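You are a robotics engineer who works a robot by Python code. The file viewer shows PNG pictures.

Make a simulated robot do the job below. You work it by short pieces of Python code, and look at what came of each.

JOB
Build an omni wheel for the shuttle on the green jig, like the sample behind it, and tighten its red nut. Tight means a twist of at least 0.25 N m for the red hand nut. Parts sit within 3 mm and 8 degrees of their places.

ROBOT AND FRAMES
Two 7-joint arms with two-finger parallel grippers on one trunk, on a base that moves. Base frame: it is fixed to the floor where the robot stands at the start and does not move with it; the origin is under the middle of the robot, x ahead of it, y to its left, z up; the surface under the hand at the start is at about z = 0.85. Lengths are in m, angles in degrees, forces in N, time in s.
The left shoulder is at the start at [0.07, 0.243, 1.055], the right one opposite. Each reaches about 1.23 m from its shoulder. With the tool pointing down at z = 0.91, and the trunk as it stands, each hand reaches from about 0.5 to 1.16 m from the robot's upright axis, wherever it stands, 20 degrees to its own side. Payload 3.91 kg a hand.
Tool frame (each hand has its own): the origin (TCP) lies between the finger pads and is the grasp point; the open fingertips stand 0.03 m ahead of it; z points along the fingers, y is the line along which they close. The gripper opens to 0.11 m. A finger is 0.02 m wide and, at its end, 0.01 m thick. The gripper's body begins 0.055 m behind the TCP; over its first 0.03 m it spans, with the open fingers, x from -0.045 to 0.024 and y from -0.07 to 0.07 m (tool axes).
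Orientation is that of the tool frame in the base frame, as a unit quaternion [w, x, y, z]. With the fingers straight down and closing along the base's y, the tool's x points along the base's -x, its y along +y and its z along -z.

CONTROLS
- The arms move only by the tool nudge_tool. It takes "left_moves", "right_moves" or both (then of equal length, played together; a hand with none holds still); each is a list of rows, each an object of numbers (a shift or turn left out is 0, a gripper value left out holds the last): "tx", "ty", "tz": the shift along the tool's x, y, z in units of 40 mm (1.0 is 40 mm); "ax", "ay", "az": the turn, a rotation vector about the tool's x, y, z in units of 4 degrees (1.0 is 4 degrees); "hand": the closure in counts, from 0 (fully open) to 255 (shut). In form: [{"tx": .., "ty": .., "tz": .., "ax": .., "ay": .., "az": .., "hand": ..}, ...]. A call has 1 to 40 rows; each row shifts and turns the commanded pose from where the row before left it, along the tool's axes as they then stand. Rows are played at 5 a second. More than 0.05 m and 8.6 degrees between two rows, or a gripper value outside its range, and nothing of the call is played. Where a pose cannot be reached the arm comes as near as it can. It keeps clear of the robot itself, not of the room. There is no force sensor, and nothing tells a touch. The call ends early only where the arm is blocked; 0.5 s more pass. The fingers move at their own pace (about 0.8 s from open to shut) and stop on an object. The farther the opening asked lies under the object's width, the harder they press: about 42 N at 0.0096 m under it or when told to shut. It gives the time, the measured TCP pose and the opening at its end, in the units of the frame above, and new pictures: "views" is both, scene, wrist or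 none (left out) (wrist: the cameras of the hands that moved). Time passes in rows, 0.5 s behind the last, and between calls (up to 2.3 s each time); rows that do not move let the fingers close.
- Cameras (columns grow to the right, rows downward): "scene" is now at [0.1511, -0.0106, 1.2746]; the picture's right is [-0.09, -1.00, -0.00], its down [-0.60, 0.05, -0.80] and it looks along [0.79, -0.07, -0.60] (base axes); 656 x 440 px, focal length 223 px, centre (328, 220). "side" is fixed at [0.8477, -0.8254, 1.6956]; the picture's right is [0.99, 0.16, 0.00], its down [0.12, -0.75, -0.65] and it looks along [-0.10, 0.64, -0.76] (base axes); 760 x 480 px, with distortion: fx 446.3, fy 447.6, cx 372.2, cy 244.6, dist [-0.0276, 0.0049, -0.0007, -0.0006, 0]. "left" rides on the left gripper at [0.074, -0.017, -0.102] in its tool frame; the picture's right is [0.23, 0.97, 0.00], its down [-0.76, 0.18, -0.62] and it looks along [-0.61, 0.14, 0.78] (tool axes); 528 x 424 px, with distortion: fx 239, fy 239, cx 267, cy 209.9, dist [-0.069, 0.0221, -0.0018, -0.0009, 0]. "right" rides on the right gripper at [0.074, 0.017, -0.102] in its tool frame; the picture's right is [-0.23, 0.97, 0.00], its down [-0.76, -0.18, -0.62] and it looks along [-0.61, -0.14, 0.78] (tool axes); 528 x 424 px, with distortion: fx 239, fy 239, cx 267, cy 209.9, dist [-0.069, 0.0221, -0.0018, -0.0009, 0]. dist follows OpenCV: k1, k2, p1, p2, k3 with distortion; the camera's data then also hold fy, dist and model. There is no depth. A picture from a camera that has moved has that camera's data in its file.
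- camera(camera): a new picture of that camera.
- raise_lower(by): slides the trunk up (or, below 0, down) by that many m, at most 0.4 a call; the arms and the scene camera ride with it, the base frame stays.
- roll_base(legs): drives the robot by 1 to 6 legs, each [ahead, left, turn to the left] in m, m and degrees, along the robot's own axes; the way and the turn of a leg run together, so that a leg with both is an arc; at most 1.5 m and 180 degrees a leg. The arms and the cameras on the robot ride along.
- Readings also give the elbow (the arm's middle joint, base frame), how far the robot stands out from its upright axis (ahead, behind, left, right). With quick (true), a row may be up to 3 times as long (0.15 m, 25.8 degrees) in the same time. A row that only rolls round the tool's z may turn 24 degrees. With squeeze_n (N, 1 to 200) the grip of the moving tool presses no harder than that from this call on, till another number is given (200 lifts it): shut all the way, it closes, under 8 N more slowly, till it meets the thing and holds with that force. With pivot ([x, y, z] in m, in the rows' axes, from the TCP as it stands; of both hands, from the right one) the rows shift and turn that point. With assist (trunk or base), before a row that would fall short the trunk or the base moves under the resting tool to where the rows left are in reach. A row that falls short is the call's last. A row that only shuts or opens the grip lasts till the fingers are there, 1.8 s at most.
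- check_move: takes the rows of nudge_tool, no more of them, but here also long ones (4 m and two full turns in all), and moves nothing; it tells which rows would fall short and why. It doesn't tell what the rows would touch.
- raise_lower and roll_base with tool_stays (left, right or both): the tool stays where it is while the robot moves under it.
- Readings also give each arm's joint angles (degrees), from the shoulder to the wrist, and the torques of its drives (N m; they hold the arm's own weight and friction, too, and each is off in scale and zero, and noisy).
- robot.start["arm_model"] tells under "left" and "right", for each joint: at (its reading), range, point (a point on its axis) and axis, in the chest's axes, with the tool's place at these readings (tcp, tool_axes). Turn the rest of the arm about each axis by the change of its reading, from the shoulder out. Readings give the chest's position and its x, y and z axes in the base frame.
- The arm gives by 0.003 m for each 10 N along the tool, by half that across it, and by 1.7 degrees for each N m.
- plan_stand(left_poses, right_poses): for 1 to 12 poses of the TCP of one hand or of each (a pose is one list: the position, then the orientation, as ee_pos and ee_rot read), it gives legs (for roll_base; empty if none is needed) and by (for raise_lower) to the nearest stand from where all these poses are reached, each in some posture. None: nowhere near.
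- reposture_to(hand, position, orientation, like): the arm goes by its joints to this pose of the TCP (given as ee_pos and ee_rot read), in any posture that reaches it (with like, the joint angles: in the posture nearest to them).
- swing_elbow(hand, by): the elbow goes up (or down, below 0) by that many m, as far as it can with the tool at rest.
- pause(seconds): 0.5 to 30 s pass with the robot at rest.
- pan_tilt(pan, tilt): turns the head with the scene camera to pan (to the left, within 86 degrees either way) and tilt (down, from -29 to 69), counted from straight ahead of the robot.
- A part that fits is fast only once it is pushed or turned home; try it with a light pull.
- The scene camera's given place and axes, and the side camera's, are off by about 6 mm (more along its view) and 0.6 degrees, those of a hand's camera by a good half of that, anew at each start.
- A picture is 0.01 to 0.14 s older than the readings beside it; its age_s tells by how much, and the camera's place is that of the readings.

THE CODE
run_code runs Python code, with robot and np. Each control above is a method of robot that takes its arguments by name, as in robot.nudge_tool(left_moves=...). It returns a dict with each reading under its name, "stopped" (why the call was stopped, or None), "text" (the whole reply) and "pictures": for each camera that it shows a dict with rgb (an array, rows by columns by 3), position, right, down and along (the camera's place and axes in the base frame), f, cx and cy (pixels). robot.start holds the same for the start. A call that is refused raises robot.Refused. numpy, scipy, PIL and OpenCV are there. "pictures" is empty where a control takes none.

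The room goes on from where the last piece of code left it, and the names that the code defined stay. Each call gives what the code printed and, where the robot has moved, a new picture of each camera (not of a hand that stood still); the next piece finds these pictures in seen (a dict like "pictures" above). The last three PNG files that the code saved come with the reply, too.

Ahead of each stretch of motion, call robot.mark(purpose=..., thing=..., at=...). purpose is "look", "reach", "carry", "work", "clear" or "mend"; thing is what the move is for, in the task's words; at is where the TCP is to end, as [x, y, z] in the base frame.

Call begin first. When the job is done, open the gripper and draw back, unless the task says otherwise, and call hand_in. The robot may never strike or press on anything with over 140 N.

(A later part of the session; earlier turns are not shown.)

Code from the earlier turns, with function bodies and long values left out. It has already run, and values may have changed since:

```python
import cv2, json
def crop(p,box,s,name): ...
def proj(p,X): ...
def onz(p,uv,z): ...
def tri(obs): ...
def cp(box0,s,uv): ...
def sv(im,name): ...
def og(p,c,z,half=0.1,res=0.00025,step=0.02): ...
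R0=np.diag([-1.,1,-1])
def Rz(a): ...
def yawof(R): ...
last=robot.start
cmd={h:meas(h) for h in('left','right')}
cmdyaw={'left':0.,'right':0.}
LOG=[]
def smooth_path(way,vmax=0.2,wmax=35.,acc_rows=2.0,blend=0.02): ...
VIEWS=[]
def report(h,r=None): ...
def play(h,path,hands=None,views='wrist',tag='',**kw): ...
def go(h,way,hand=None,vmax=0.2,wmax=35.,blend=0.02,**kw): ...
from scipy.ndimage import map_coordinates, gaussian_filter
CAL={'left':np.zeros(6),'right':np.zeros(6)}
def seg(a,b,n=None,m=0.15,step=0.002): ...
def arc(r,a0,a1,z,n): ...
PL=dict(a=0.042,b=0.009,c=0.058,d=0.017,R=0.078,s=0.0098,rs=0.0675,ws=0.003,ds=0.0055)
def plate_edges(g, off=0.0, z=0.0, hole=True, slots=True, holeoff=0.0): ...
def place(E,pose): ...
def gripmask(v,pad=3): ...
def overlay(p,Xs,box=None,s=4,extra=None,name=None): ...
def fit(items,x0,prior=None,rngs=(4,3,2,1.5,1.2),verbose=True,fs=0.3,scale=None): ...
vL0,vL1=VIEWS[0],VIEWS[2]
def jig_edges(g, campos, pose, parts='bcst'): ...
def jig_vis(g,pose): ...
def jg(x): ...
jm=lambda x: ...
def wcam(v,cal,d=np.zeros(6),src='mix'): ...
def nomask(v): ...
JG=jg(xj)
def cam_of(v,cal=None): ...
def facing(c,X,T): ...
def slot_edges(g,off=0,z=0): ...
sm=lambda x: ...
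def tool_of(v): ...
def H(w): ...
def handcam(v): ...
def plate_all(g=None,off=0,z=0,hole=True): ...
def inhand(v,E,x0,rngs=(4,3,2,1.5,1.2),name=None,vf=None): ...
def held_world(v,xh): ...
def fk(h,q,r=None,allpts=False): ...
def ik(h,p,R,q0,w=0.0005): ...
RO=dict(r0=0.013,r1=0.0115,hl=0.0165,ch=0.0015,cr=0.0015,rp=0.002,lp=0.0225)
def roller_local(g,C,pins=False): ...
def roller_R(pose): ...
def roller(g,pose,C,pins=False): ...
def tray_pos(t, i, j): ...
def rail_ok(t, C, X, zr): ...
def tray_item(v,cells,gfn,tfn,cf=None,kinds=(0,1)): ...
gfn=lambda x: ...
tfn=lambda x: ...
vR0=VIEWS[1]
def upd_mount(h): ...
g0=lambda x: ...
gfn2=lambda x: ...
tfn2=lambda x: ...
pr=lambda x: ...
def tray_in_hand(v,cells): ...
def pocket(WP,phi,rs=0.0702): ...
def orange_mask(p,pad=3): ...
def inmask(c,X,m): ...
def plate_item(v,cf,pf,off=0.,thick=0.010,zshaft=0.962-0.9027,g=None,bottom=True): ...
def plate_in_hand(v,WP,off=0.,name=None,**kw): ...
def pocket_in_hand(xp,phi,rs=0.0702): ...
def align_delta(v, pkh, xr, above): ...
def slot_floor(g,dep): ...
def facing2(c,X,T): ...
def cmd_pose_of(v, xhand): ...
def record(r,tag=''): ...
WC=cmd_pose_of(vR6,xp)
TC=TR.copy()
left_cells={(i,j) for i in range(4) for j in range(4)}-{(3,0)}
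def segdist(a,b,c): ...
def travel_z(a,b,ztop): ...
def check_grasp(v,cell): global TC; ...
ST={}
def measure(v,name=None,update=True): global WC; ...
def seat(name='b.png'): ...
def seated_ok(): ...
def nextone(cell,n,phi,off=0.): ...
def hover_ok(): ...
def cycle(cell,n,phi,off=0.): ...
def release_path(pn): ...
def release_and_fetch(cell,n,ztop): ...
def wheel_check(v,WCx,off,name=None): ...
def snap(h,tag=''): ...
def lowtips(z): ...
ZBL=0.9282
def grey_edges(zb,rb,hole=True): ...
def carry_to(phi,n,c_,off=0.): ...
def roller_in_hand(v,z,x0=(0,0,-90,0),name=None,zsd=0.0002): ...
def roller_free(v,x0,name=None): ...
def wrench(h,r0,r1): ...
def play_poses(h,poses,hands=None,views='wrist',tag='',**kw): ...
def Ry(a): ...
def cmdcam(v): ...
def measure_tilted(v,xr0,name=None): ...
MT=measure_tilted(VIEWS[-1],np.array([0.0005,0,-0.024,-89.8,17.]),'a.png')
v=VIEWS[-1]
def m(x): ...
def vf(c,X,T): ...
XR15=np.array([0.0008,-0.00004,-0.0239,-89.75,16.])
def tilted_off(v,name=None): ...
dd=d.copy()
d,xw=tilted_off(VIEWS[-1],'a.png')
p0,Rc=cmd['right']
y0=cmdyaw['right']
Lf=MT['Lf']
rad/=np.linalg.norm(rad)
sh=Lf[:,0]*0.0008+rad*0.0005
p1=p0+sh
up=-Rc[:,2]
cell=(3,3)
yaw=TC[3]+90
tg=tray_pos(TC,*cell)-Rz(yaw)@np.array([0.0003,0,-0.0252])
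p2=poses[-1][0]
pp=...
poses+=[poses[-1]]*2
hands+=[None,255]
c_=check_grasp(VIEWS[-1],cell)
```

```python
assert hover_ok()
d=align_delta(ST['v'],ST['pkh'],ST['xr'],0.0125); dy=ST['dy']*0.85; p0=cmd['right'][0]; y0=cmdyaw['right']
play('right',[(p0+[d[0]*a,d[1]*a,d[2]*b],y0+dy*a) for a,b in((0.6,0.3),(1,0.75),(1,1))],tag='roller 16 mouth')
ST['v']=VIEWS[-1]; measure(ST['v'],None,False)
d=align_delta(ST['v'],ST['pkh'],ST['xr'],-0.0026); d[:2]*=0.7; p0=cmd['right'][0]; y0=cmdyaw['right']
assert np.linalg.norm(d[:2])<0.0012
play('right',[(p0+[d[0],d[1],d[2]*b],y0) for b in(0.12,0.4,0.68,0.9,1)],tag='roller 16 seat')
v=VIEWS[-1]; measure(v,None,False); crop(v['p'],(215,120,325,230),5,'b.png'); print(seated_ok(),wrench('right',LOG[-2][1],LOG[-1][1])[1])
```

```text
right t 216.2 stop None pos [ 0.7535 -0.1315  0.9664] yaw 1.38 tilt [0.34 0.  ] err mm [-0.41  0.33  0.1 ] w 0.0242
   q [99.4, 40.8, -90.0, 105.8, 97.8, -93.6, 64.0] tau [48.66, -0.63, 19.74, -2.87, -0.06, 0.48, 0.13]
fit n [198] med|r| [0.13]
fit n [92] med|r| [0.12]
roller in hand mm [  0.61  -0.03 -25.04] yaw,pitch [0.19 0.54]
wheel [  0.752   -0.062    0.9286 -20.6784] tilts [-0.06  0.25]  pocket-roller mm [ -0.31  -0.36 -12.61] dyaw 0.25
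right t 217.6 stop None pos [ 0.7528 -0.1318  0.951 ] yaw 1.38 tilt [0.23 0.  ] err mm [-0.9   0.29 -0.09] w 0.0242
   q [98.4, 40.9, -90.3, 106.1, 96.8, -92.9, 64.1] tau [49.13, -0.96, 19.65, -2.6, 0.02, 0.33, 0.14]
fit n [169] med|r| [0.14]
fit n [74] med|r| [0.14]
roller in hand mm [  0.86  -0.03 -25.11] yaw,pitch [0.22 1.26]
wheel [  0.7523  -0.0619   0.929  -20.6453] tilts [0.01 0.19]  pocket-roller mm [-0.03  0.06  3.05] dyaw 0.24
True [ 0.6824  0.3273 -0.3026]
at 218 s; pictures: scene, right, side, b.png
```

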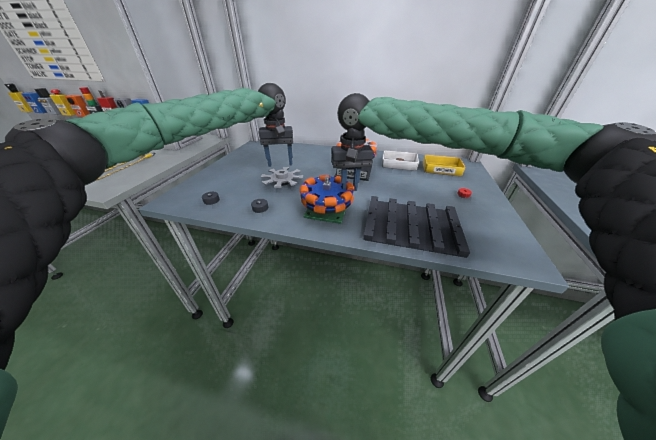

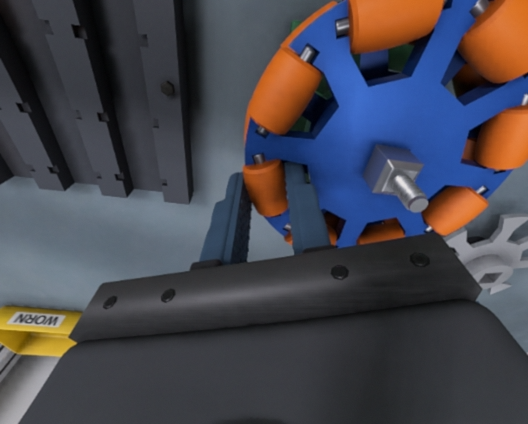

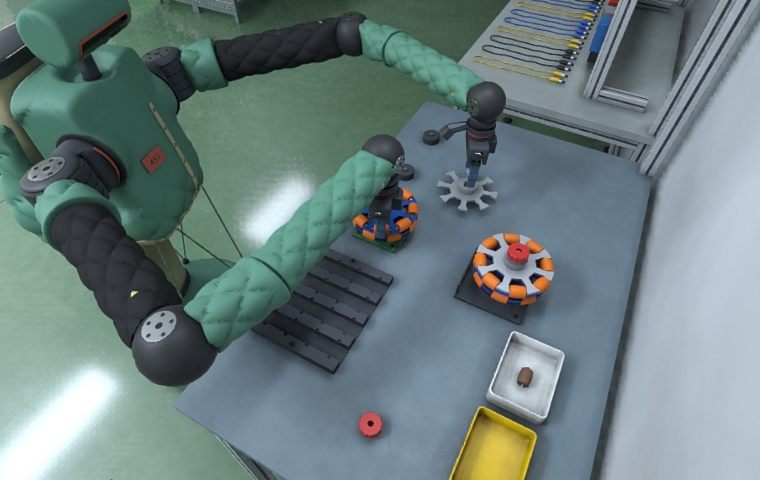

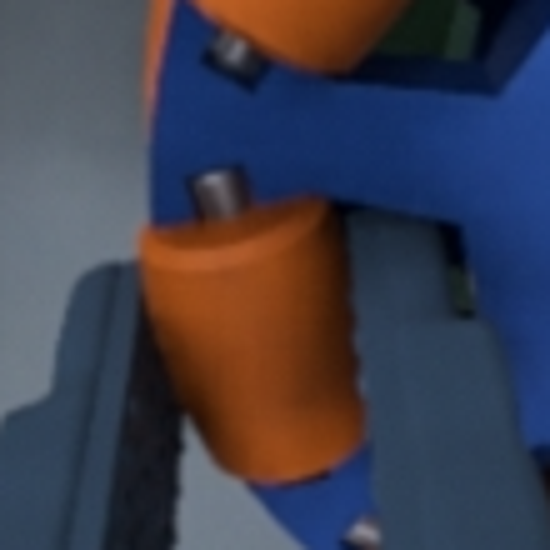

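```python
p0,y0,path,hands=release_path(16)
robot.mark(purpose='clear',thing='roller 16',at=[float(p0[0]),float(p0[1]),1.01])
pp=smooth_path([(p0,y0),(np.r_[p0[:2],1.01],y0)],vmax=0.15,acc_rows=3)
path+=pp; hands+=[None]*len(pp); k=next(i for i,q in enumerate(path) if q[0][2]>p0[2]+0.022); hands[min(k+1,len(hands)-1)]=H(0.064)
play('right',path,hands,tag='row 2 done'); vRow2=VIEWS[-1]
xp=wheel_check(vRow2,WC,22.5,'a.png')
NUT=onz(cam_of(vR0),[cp((225,15),4,(90,765))],0.863)[0]; print(NUT)
tg=np.r_[NUT[:2],0.925]
robot.mark(purpose='reach',thing='red nut',at=[float(a) for a in tg])
go('right',[(np.r_[tg[:2],0.985],130),(tg,140)],blend=0.05,vmax=0.2,wmax=41,tag='over nut'); vN1=VIEWS[-1]
crop(vN1['p'],(205,90,325,210),7,'b.png')
```

```text
right t 220.5 stop None pos [ 0.7541 -0.132   1.01  ] yaw 1.26 tilt [-0.11 -0.  ] err mm [-0.27  0.56  0.  ] w 0.0646
   q [101.3, 40.4, -88.1, 104.5, 100.2, -96.4, 63.6] tau [48.99, -1.36, 19.41, -3.2, 0.08, 0.32, 0.13]
fit n [204] med|r| [0.13]
wheel [ 0.7521 -0.0611  0.9276] -20.5534683737159 [-0.0745 -0.03  ]
[ 0.799  -0.5588  0.863 ]
right t 225.0 stop None pos [ 0.7983 -0.5585  0.9247] yaw 140.01 tilt [-0.24  0.33] err mm [-0.75  0.32 -0.3 ] w 0.0646
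   q [92.8, 66.6, -86.5, 90.6, 91.1, -95.6, -116.0] tau [40.08, -0.2, 20.27, -1.58, -0.13, 0.47, 0.11]
at 225 s; pictures: scene, right, side, a.png, b.png
```

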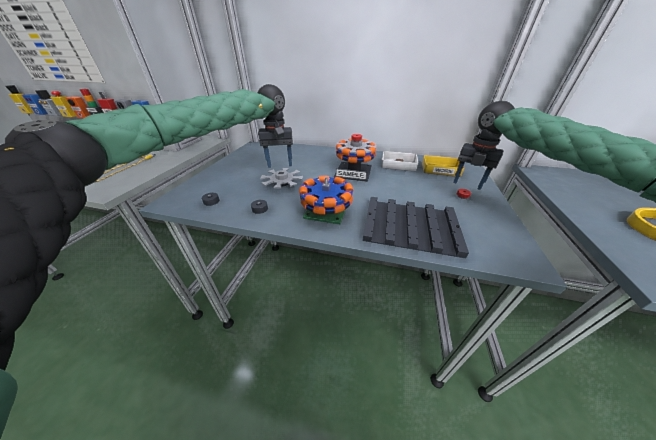

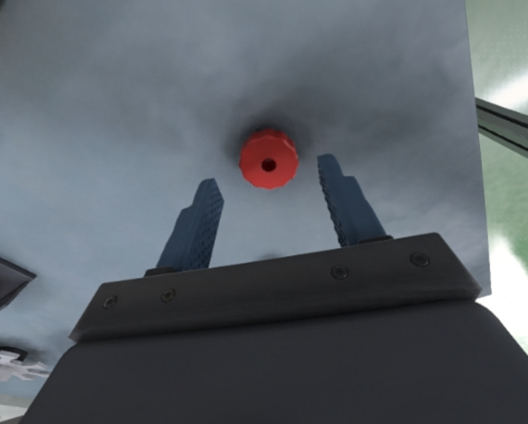

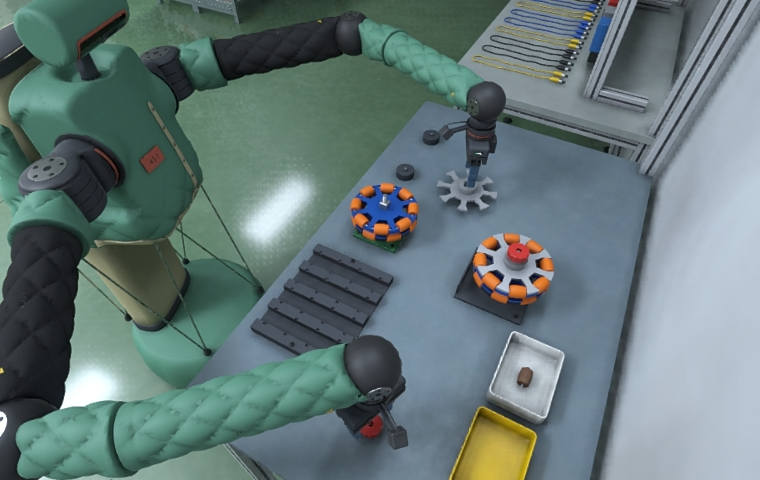

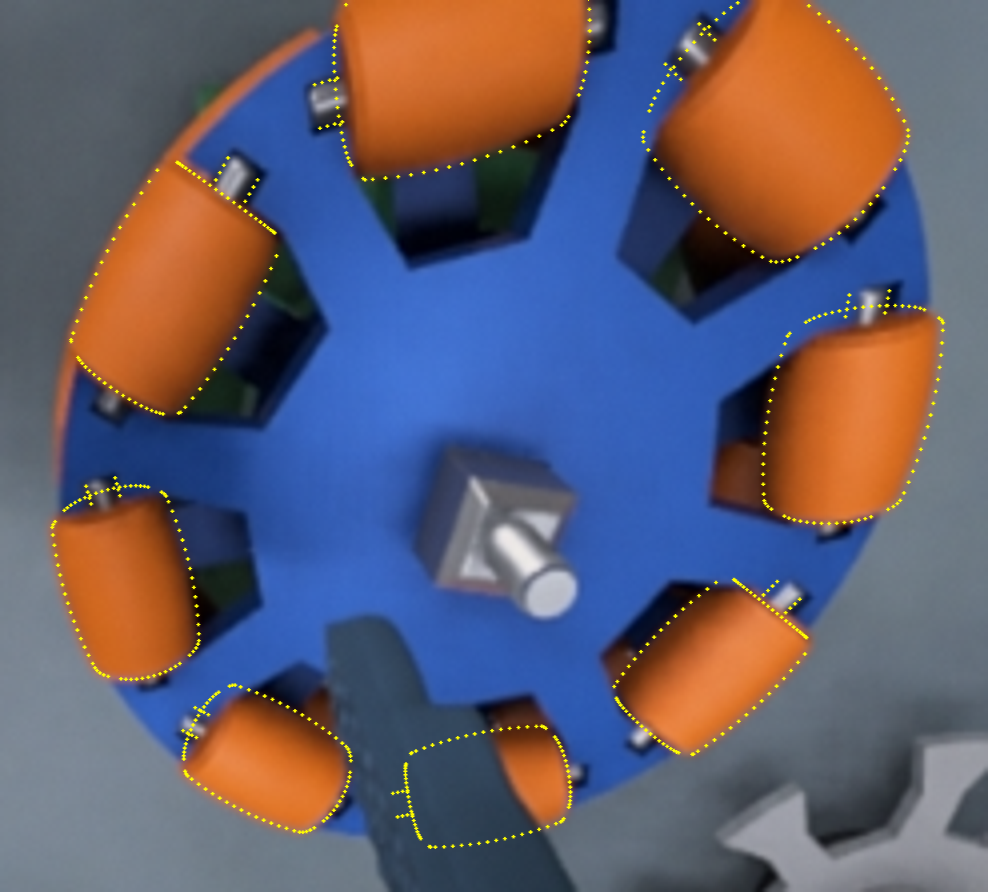

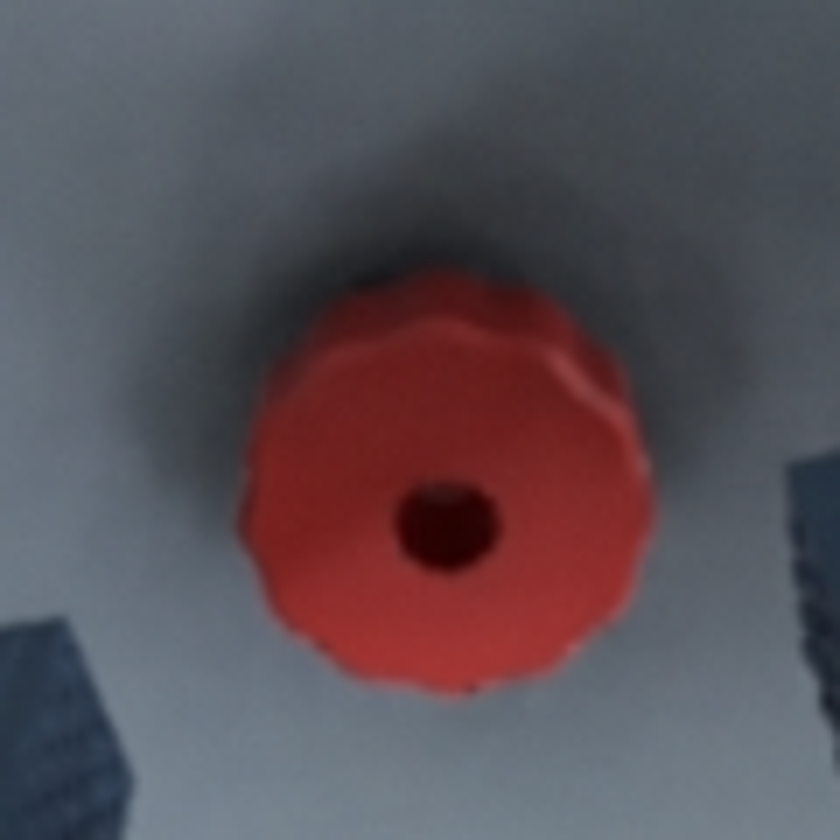

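```python
def grey_edges(zb,rb):
    E=[plate_edges(PL,22.5,0,hole=False,slots=False),arc(rb,0,354,zb,60)]
    for k in range(4):
        M=Rz(90*k); s=PL['s']; p_,t_=seg((s,s,zb),(s,-s,zb),8); E.append((p_@M.T,t_@M.T))
    return np.vstack([e[0] for e in E]),np.vstack([e[1] for e in E])
vY2=snap('left'); report('left'); hc=handcam(vY2); p,R=tool_of(vY2)
x0=np.r_[(R@R0).T@(np.array([0.955,0.094,0.874])-p),-7.3-yawof(R),0,0,0.017,0.024]
xg=fit([(vY2,lambda x:place(grey_edges(x[6],x[7]),x[:6]),lambda x:hc,None)],x0,rngs=(5,4,3,2,1.5,1.2)); print(xg*[1e3,1e3,1e3,1,1,1,1e3,1e3],held_world(vY2,xg))
EG=grey_edges(xg[6],xg[7]); overlay(hc,[place(EG,xg[:6])[0]],s=4,name='a.png');
```

```text
left t 225.0 stop None pos [0.954  0.0942 0.9514] yaw 3.21 tilt [-0.34 -0.24] err mm [-0.5  1.7 -0.6] w 0.0657
   q [97.7, 24.7, -92.7, 71.1, -83.5, 92.3, -130.4] tau [53.48, -1.77, 23.68, 0.2, 0.8, 0.77, -0.03]
fit n [383] med|r| [0.09]
[  1.2761   0.1632 -77.4627 -10.4733   0.2709  -0.4044  16.3059  24.0879] (array([0.9554, 0.094 , 0.8737]), np.float64(-7.324589219579773))
at 225 s; pictures: a.png
```

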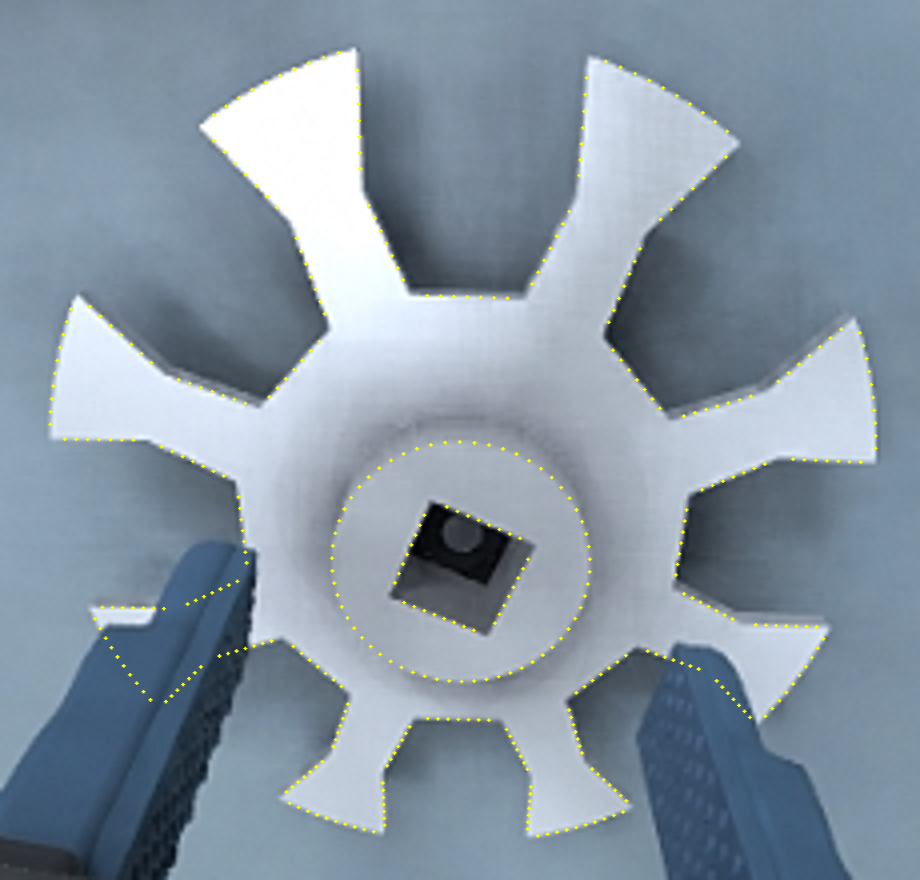

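```python
Mh=cmd['left'][1]@R0
d=Mh@(xg[:3]-np.array([0.0011,0.00035,-0.0325])); print(d)
p0=cmd['left'][0]; y0=cmdyaw['left']
robot.mark(purpose='reach',thing='grey plate',at=[float(a) for a in p0+d])
path=smooth_path([(p0,y0),(p0+d,y0)],vmax=0.08); hands=[None]*len(path)+[None,255]; path+=[path[-1]]*2
r=play('left',path,hands,tag='grip grey',squeeze_n=40); v=VIEWS[-1]
xh=inhand(v,EG,[0.0011,0.0003,-0.0325,xg[3],0,0]); print(held_world(v,xh))
assert 0.044<last['left_grip_width']<0.05
yaw=-20.35-xh[3]-0.1; tg=np.r_[np.array([0.7526,-0.0637])-(Rz(yaw)@xh[:3])[:2],0.9665+0.008+0.005-xh[2]]
robot.mark(purpose='carry',thing='grey plate',at=[float(tg[0]),float(tg[1]),0.966])
p0=cmd['left'][0]
path=smooth_path([(p0,y0),(np.r_[p0[:2],1.02],y0),(np.r_[tg[:2],tg[2]+0.016],yaw),(tg,yaw)],blend=[0.06,0.012],acc_rows=3)
r=play('left',path,None,tag='grey over stud'); v=VIEWS[-1]
xh=inhand(v,EG,xh,name='a.png'); pw,yw=held_world(v,xh); print(pw,yw)
```

```text
[ 0.0002 -0.0002 -0.045 ]
left t 227.5 stop None pos [0.9538 0.0945 0.9087] yaw 3.09 tilt [-0.23 -0.01] err mm [-0.89  2.18  1.66] w 0.0467
   q [95.3, 24.7, -93.5, 71.7, -85.3, 90.0, -130.0] tau [52.54, -0.46, 23.46, 0.01, 0.51, 0.89, 0.01]
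fit n [301] med|r| [0.09]
in hand mm [  0.65   0.29 -32.82] yaw,tilts [-11.39  -0.12  -0.29]
(array([0.955 , 0.0943, 0.8748]), np.float64(-8.266161947099306))
left t 230.5 stop None pos [ 0.7508 -0.0633  1.0124] yaw -9.06 tilt [-0.33  0.14] err mm [-1.11  0.59  0.08] w 0.0467
   q [101.5, 22.1, -88.3, 96.3, -79.0, 94.5, -114.3] tau [48.3, -0.01, 25.43, -0.41, 0.7, 0.53, -0.01]
fit n [290] med|r| [0.09]
in hand mm [  0.69   0.29 -32.85] yaw,tilts [-11.4   -0.14  -0.25]
[ 0.7519 -0.0626  0.9788] -20.50154140721869
at 231 s; pictures: scene, left, side, a.png
```

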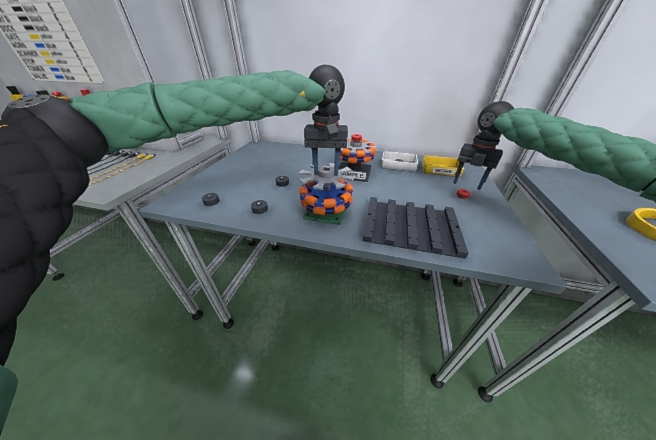

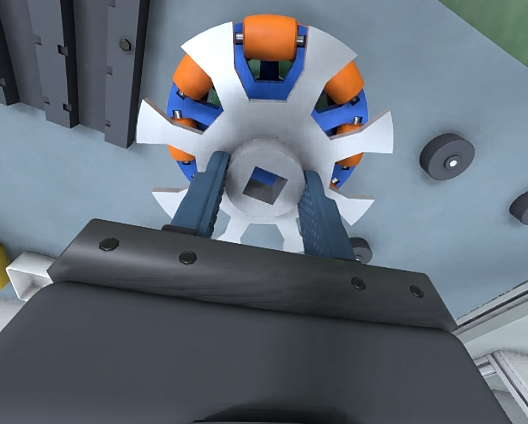

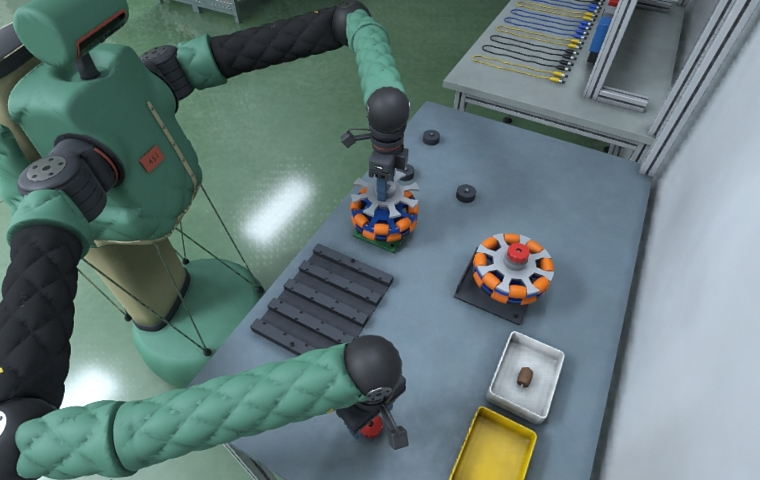

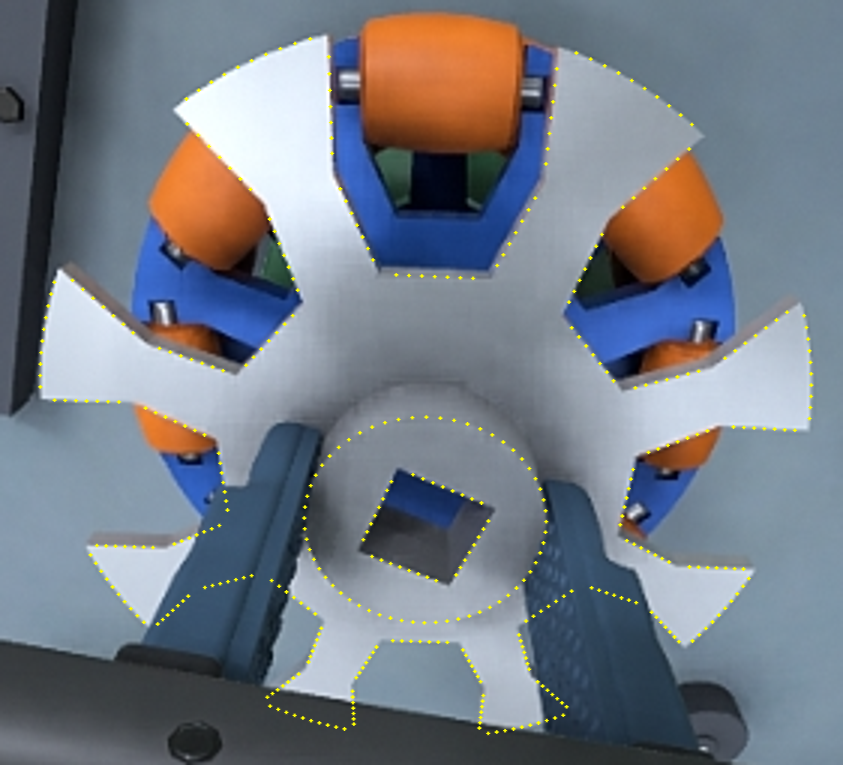

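```python
def blue_under(v,xh,name=None):
    hc=handcam(v); p,R=tool_of(v)
    im=v['p']['rgb'].astype(int); blue=(im[...,2]>im[...,0]+50)&(im[...,2]>im[...,1]+35)
    # the held plate's outline as a mask
    m=np.zeros(blue.shape,np.uint8); g=PL; e=np.sqrt(g['R']**2-g['d']**2); al=np.degrees(np.arcsin(g['d']/g['R'])); pts=[]
    for k in range(8):
        q=np.vstack([[(e,-g['d'],0),(g['c'],-g['d'],0),(g['a'],-g['b'],0),(g['a'],g['b'],0),(g['c'],g['d'],0),(e,g['d'],0)],arc(g['R'],al,45-al,0,6)[0]]); pts.append(q@Rz(22.5+45*k).T)
    pts=np.vstack(pts)
    for z in(0,-0.0025,-0.005): cv2.fillPoly(m,[proj(hc,place((pts+[0,0,z],pts),xh)[0]).round().astype(np.int32)],1)
    m=cv2.dilate(m,np.ones((5,5),np.uint8))>0
    x0=np.r_[xh[:2],ZBL-p[2],xh[3]]
    it=plate_item(v,lambda x:hc,lambda x:np.r_[x,xh[4:6]*0.5],22.5,zshaft=0.02,bottom=False)
    it=(it[0],it[1],it[2],lambda c,X,T,f=it[3]:f(c,X,T)&~inmask(c,X,m))
    x=fit([it],x0,prior=lambda x:[(x[2]-x0[2])/0.0007],rngs=(3,2,1.5,1.2))
    print('blue minus held: mm',np.round((x[:3]-xh[:3])*1e3,2),'yaw',round(x[3]-xh[3],2))
    if name: X,T=it[1](x); overlay(hc,[X[it[3](hc,X,T)]],box=(130,0,400,215),s=4,name=name)
    return x
xb_=blue_under(v,xh)
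p0=cmd['left'][0]; y0=cmdyaw['left']; Mh=cmd['left'][1]@R0
d=np.r_[np.array([0.7524,-0.0624])-pw[:2],0.9545-pw[2]]; print(d)
r=go('left',[(p0+d,y0+np.clip(xb_[3]-xh[3],-1,1))],vmax=0.06,tag='grey on stud'); v=VIEWS[-1]
xh=inhand(v,EG,xh); pw,yw=held_world(v,xh); print(pw,yw); xb_=blue_under(v,xh,'b.png')
hc=handcam(v); zst=0.9662-tool_of(v)[0][2]
overlay(hc,[arc(0.0043,0,350,zst,36)[0]+[xh[0],xh[1],0],place(EG,xh)[0]],box=(230,150,300,215),s=10,name='a.png');
```

```text
fit n [82] med|r| [0.08]
blue minus held: mm [ -0.63   0.98 -50.98] yaw 0.53
[ 0.0005  0.0002 -0.0243]
left t 232.0 stop None pos [ 0.7515 -0.0619  0.9876] yaw -8.60 tilt [ 0.23 -0.02] err mm [-0.9   1.74 -0.39] w 0.0467
   q [101.3, 22.3, -89.9, 97.0, -79.8, 92.6, -113.7] tau [47.76, 0.35, 26.04, -2.24, 0.94, 0.63, -0.04]
fit n [293] med|r| [0.09]
in hand mm [  0.69   0.29 -32.84] yaw,tilts [-11.4   -0.13  -0.27]
[ 0.7527 -0.0615  0.9545] -19.99335886426361
fit n [35] med|r| [0.09]
blue minus held: mm [ -1.42  -0.11 -26.78] yaw 0.02
at 232 s; pictures: scene, left, side, b.png, a.png
```

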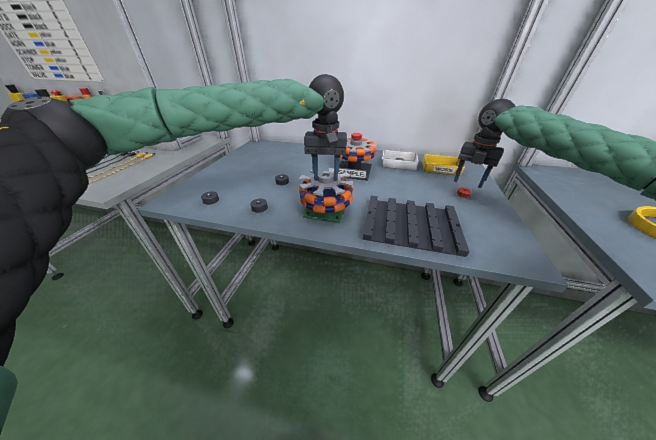

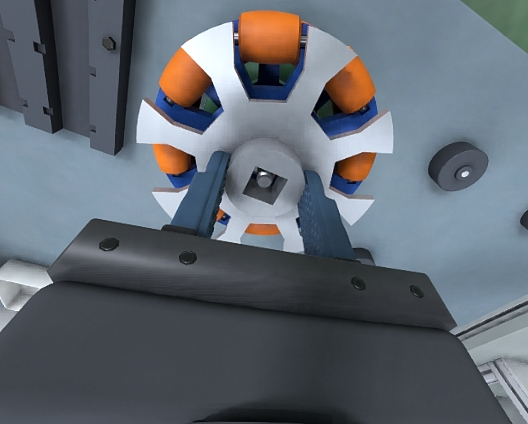

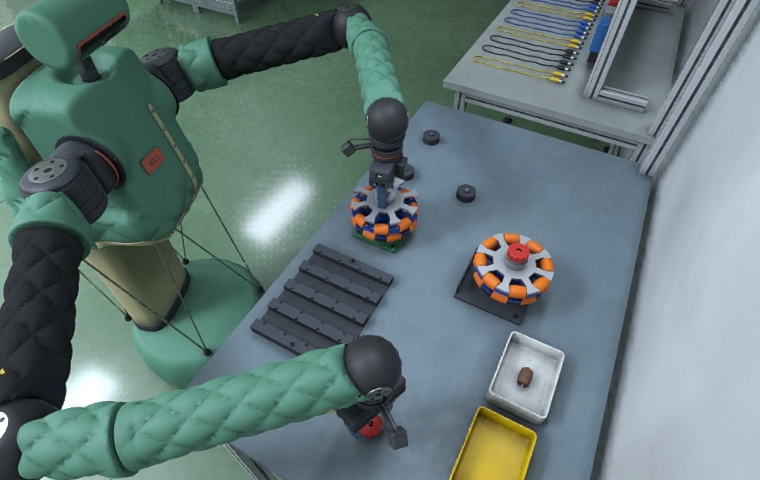

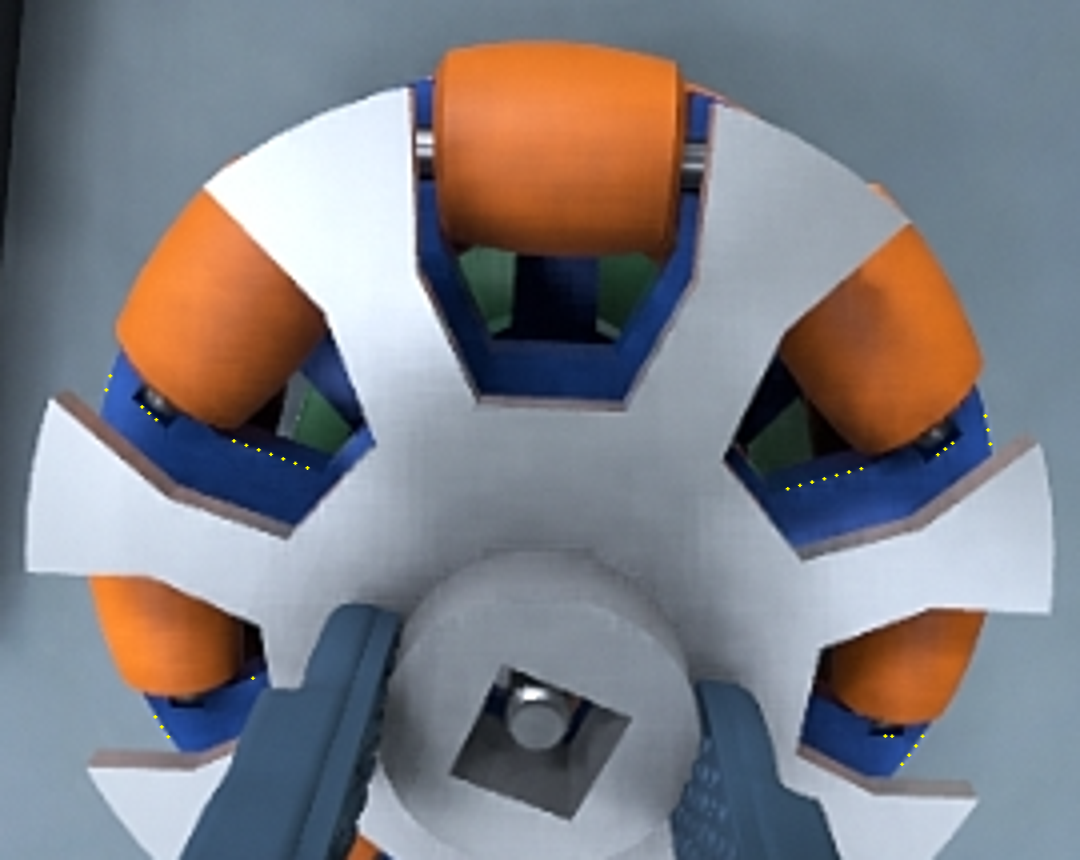

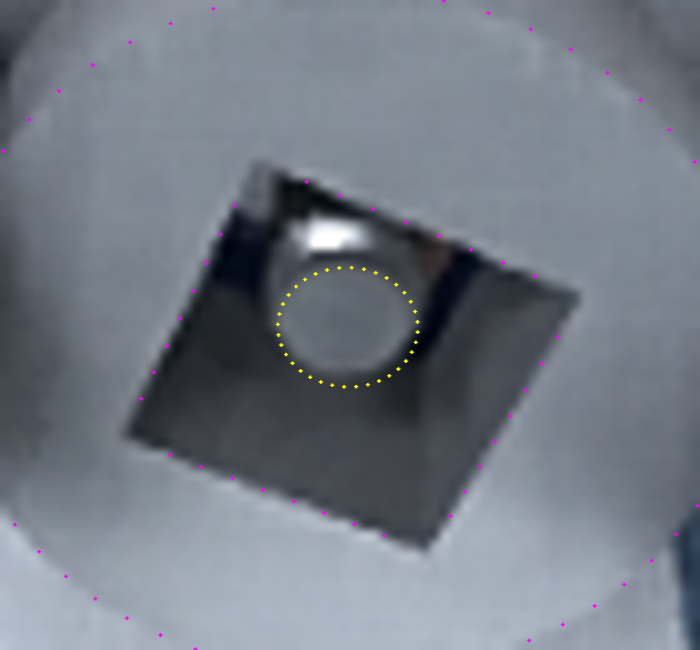

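```python
p0=cmd['left'][0]; y0=cmdyaw['left']; Mh=cmd['left'][1]@R0; d=Mh@np.array([-0.001,-0.0001,0])
r=go('left',[(p0+d+[0,0,-0.002],y0),(p0+d+[0,0,-0.0245],y0)],vmax=0.025,blend=0.0015,tag='grey seat'); v=VIEWS[-1]
xh=inhand(v,EG,xh); pw,yw=held_world(v,xh); print(pw,yw,'over blue top',pw[2]-ZBL, wrench('left',LOG[-2][1],LOG[-1][1])[1])
crop(v['p'],(120,0,410,260),4,'a.png')
```

```text
left t 233.8 stop None pos [ 0.7498 -0.0618  0.9671] yaw -8.60 tilt [0.24 0.1 ] err mm [-1.59  1.79  3.61] w 0.0467
   q [100.0, 22.4, -90.6, 97.6, -81.1, 91.6, -113.4] tau [42.33, -0.68, 21.56, 0.94, 0.95, 0.65, 0.02]
fit n [296] med|r| [0.09]
in hand mm [  0.62   0.3  -32.79] yaw,tilts [-11.35  -0.05   0.01]
[ 0.7508 -0.0618  0.9335] -19.927085521753988 over blue top 0.005348990152377331 [0.8654 0.3579 8.8477]
at 234 s; pictures: scene, left, side, a.png
```

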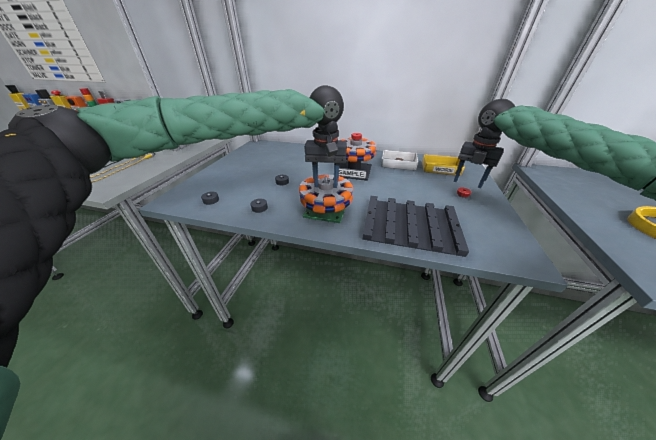

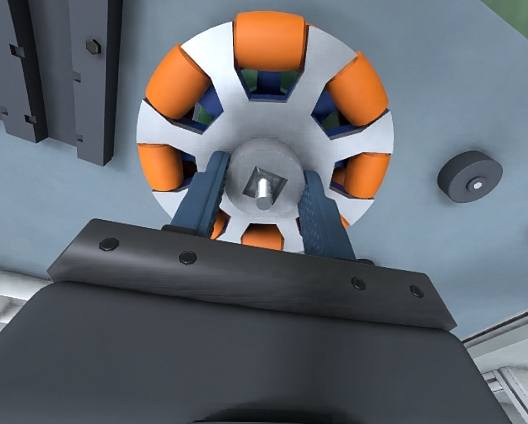

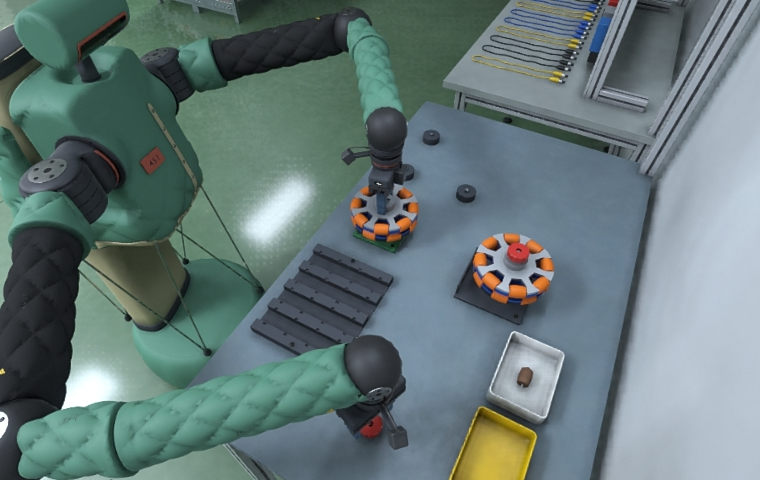

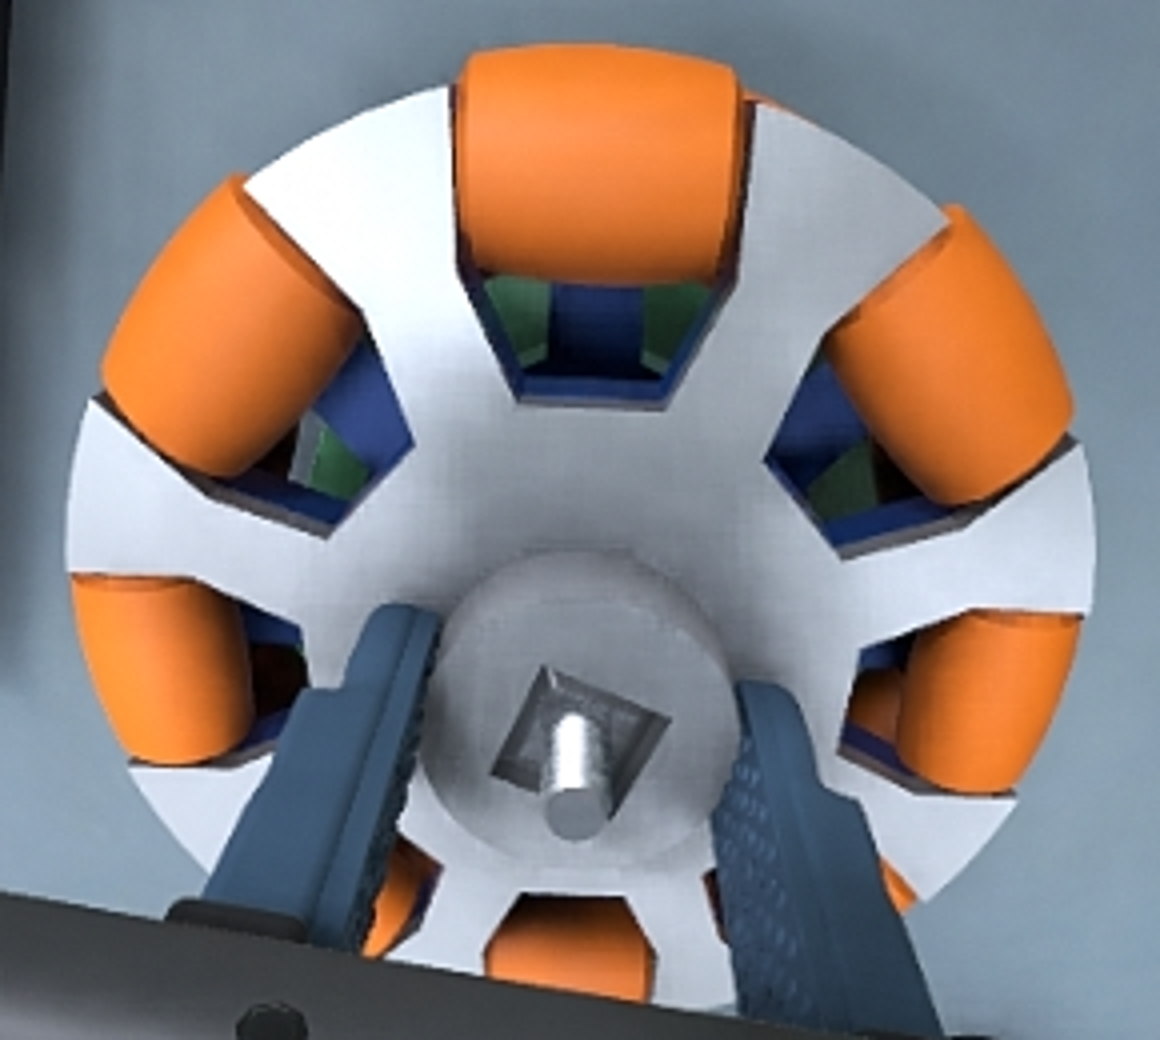

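```python
robot.mark(purpose='clear',thing='grey plate',at=[0.72,0.24,1.09])
p0=cmd['left'][0]; y0=cmdyaw['left']
path=[(p0+[0,0,0.003],y0),(p0+[0,0,0.003],y0)]; hands=[None,H(0.066)]
pp=smooth_path([path[-1],(np.r_[p0[:2],1.06],y0),(np.array([0.72,0.24,1.09]),10)],blend=[0.04],acc_rows=3)
path+=pp; hands+=[None]*len(pp); hands[7]=0
r=play('left',path,hands,tag='left clear')
D=np.array([(70,0.7502,-0.0601),(70,0.751,-0.0614),(115,0.7492,-0.0599),(114,0.7505,-0.0606),(-19,0.7504,-0.0627),(-21,0.7522,-0.0618),(25,0.7512,-0.0613),(24,0.7528,-0.061),(47,0.753,-0.0601),(48,0.7514,-0.0615),(92,0.7507,-0.0599),(93,0.7515,-0.0607),(137,0.749,-0.0603),(138,0.7504,-0.0605),(3,0.7512,-0.062),(2,0.7524,-0.0618)])
A=np.c_[np.ones(len(D)),np.exp(1j*np.radians(D[:,0]))]; so=np.linalg.lstsq(A,D[:,1]+1j*D[:,2],rcond=None)[0]; print('axis',so[0],'bias mm',so[1]*1e3,np.abs(A@so-D[:,1]-1j*D[:,2]).mean()*1e3)
vN2=snap('right'); report('right'); hc=handcam(vN2)
print(tri([(cam_of(vR0),cp((225,15),4,(90,765))),(cam_of(vN2),cp((205,90),7,(447,527)))]))
sv(og(hc,(0,0),0.866-tool_of(vN2)[0][2],0.035,0.00008,0.005),'a.png')
```

```text
left t 237.5 stop None pos [0.7187 0.2427 1.089 ] yaw 9.98 tilt [-0.09 -0.24] err mm [-1.3  2.7 -1. ] w 0.11
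   q [107.7, 50.8, -87.0, 107.0, -74.3, 102.1, -111.8] tau [36.99, -6.71, 23.59, -1.27, 0.72, 0.7, 0.1]
axis (0.7504456015219118-0.06159612507673466j) bias mm (1.3334895041733732-0.32529545522274j) 0.8454202567461028
right t 237.5 stop None pos [ 0.7975 -0.5583  0.9255] yaw 139.87 tilt [-0.14  0.29] err mm [-1.55  0.52  0.5 ] w 0.0646
   q [93.2, 66.5, -86.8, 90.1, 91.4, -95.7, -116.2] tau [38.75, -0.87, 19.63, -1.3, -0.13, 0.52, 0.13]
(array([ 0.7948, -0.5566,  0.8694]), [array([0.2, 0.1]), array([ 0.7, -0.3])])
at 238 s; pictures: scene, left, side, a.png
```

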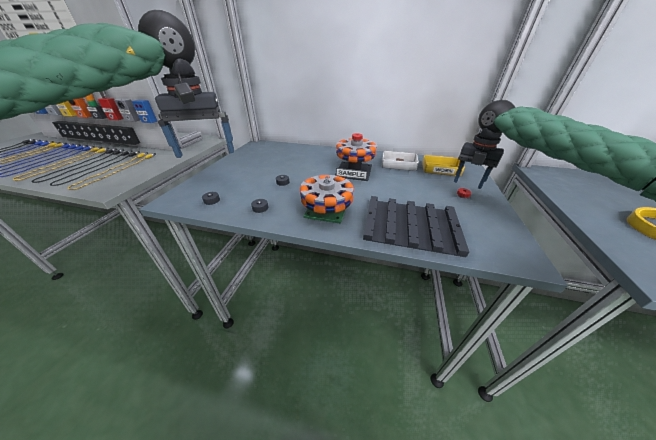

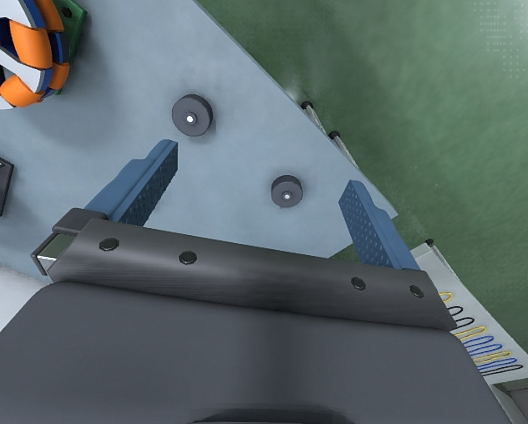

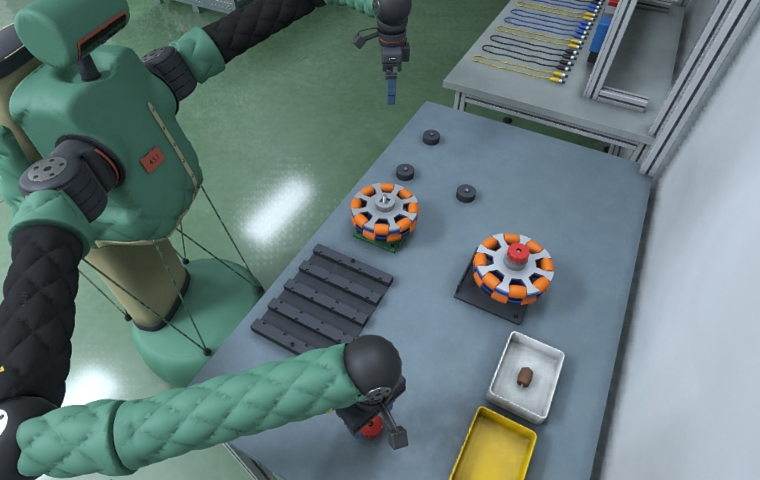

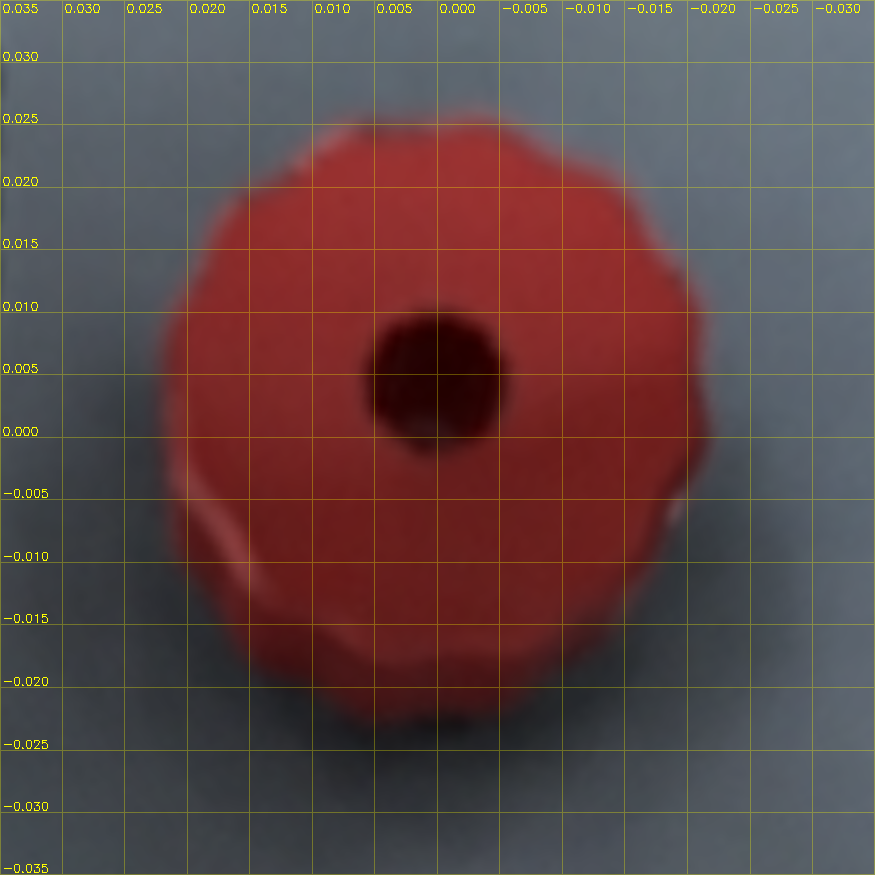

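```python
def nut_edges(Rn,amp,h,rh):
    th=np.radians(np.arange(0,360,3.75)); r=Rn-amp*(1+np.cos(12*th))/2; dr=amp*6*np.sin(12*th)
    X=np.c_[r*np.cos(th),r*np.sin(th),0*th]; T=np.c_[dr*np.cos(th)-r*np.sin(th),dr*np.sin(th)+r*np.cos(th),0*th]; T/=np.linalg.norm(T,axis=1,keepdims=True)
    hole=arc(rh,0,348,0,30)
    return np.vstack([X+[0,0,-0.0008],X+[0,0,-h+0.0008],hole[0]]),np.vstack([T,T,hole[1]])
def nut_vis(c,X,T):
    n=96; o=X[:n].mean(0); d=c['position'][:2]-o[:2]; d/=np.linalg.norm(d); u=X[:n,:2]-o[:2]; cs=u@d/np.linalg.norm(u,axis=1)
    return np.r_[cs<-0.1,cs>0.3,np.ones(30,bool)]
def redview(v):
    if 'red' not in v:
        im=v['p']['rgb'].astype(np.float32); ch=gaussian_filter((im[...,0]-0.5*(im[...,1]+im[...,2])),0.5)
        v['red']=dict(h=v['h'],p=v['p'],w=v['w'],mask=gripmask(v,1),im=np.stack([ch]*3,-1))
    return v['red']
pt,Rt=tool_of(vN2); Mt=Rt@R0
x0=np.r_[0.7952,-0.557,0.868,140,0.0218,0.001,0.018,0.0055]
its=[(redview(v),lambda x:place(nut_edges(*x[4:]),x[:4]),lambda x,v=v:cam_of(v),nut_vis) for v in(vN2,vR0)]
xn=fit(its,x0,rngs=(3,2,1.5,1.2)); print(xn,fit.sd,'bottom',xn[2]-xn[6])
xn1=fit(its[:1],xn,prior=lambda x:[(x[2]-x[6]-0.849)/0.0001],rngs=(2,1.5,1.2)); print(xn1,'in hand',Mt.T@(xn1[:3]-pt)*1e3,xn1[3]-yawof(Rt))
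c=cam_of(vN2); X,T=its[0][1](xn1); overlay(c,[X[nut_vis(c,X,T)]],s=8,name='a.png');
# table height from the jig base's and the tray's lower edges
xz=fit([(v,lambda x:jig_edges(dict(JG,zb=x[0],hb=0.06),None or np.zeros(3),[0.7527,-0.0628,-19.27],'b'),None,lambda c,X,T:facing2(c,X,T)&(X[:,0]<0.76)) for v in(vL1,)],[0.849],rngs=(1.5,1)); print('table',xz)
```

```text
fit n [113, 108] med|r| [0.11, 0.22]
[  0.7951  -0.5563   0.8687 143.909    0.0218   0.0008   0.0145   0.0053] [0.     0.0001 0.0001 0.4778 0.0001 0.0001 0.0003 0.0001] bottom 0.8542151861436933
fit n [113] med|r| [0.11]
[  0.7937  -0.5544   0.8644 143.8934   0.0224   0.0009   0.0154   0.0055] in hand [  5.0726  -0.1624 -60.8053] 3.986879760074288
fit n [0] med|r| [None]
table [0.849]
at 238 s; pictures: a.png
```

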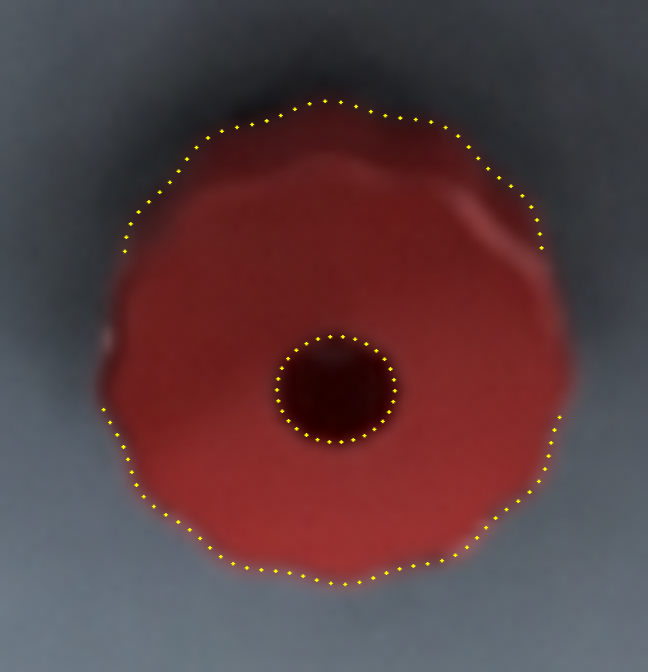

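```python
p0=cmd['right'][0]; y0=cmdyaw['right']; Mh=cmd['right'][1]@R0
d=Mh@np.array([0.0026,0,-0.033])
robot.mark(purpose='reach',thing='red nut',at=[float(p0[0]+d[0]),float(p0[1]+d[1]),0.884])
go('right',[(p0+d,y0+3.8)],vmax=0.07,hand=H(0.056),tag='around nut'); vN3=VIEWS[-1]
its=[(redview(v),lambda x:place(nut_edges(*x[4:8]),x[:4]),lambda x,v=v,i=i:wcam(v,CAL['right'],np.r_[0,0,0,x[8+3*i:11+3*i]]),nut_vis) for i,v in enumerate((vN2,vR0,vN3))]
xn=fit(its,np.r_[0.7946,-0.5557,0.867,143.9,0.022,0.0008,0.016,0.0054,np.zeros(9)],prior=lambda x:0.3*x[8:]/0.0006,rngs=(4,3,2,1.5,1.2)); print(xn,fit.sd[:8])
pt,Rt=tool_of(vN3); nh=(Rt@R0).T@(xn[:3]-pt-xn[14:17]); print('in hand',nh*1e3,xn[3]-yawof(Rt))
c=its[2][2](xn); X,T=its[2][1](xn); overlay(c,[X[nut_vis(c,X,T)]],s=7,name='a.png');
```

```text
right t 238.9 stop None pos [ 0.7966 -0.5569  0.8901] yaw 143.64 tilt [-0.04  0.25] err mm [-0.46  0.24 -1.9 ] w 0.0564
   q [90.4, 66.9, -87.1, 90.9, 90.0, -92.8, -119.7] tau [39.56, 0.75, 20.41, -0.91, -0.04, 0.44, 0.15]
fit n [113, 111, 114] med|r| [0.11, 0.13, 0.12]
[  0.7958  -0.5577   0.8706 143.9453   0.0213   0.0008   0.0147   0.0053  -0.0003  -0.0001  -0.0013   0.0006   0.0004   0.0006  -0.0003  -0.0003   0.0006] [0.0004 0.0004 0.0006 0.307  0.0001 0.0001 0.0002 0.    ]
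in hand [ -0.6206   0.4484 -19.7394] 0.2900296167028671
at 239 s; pictures: scene, right, side, a.png
```

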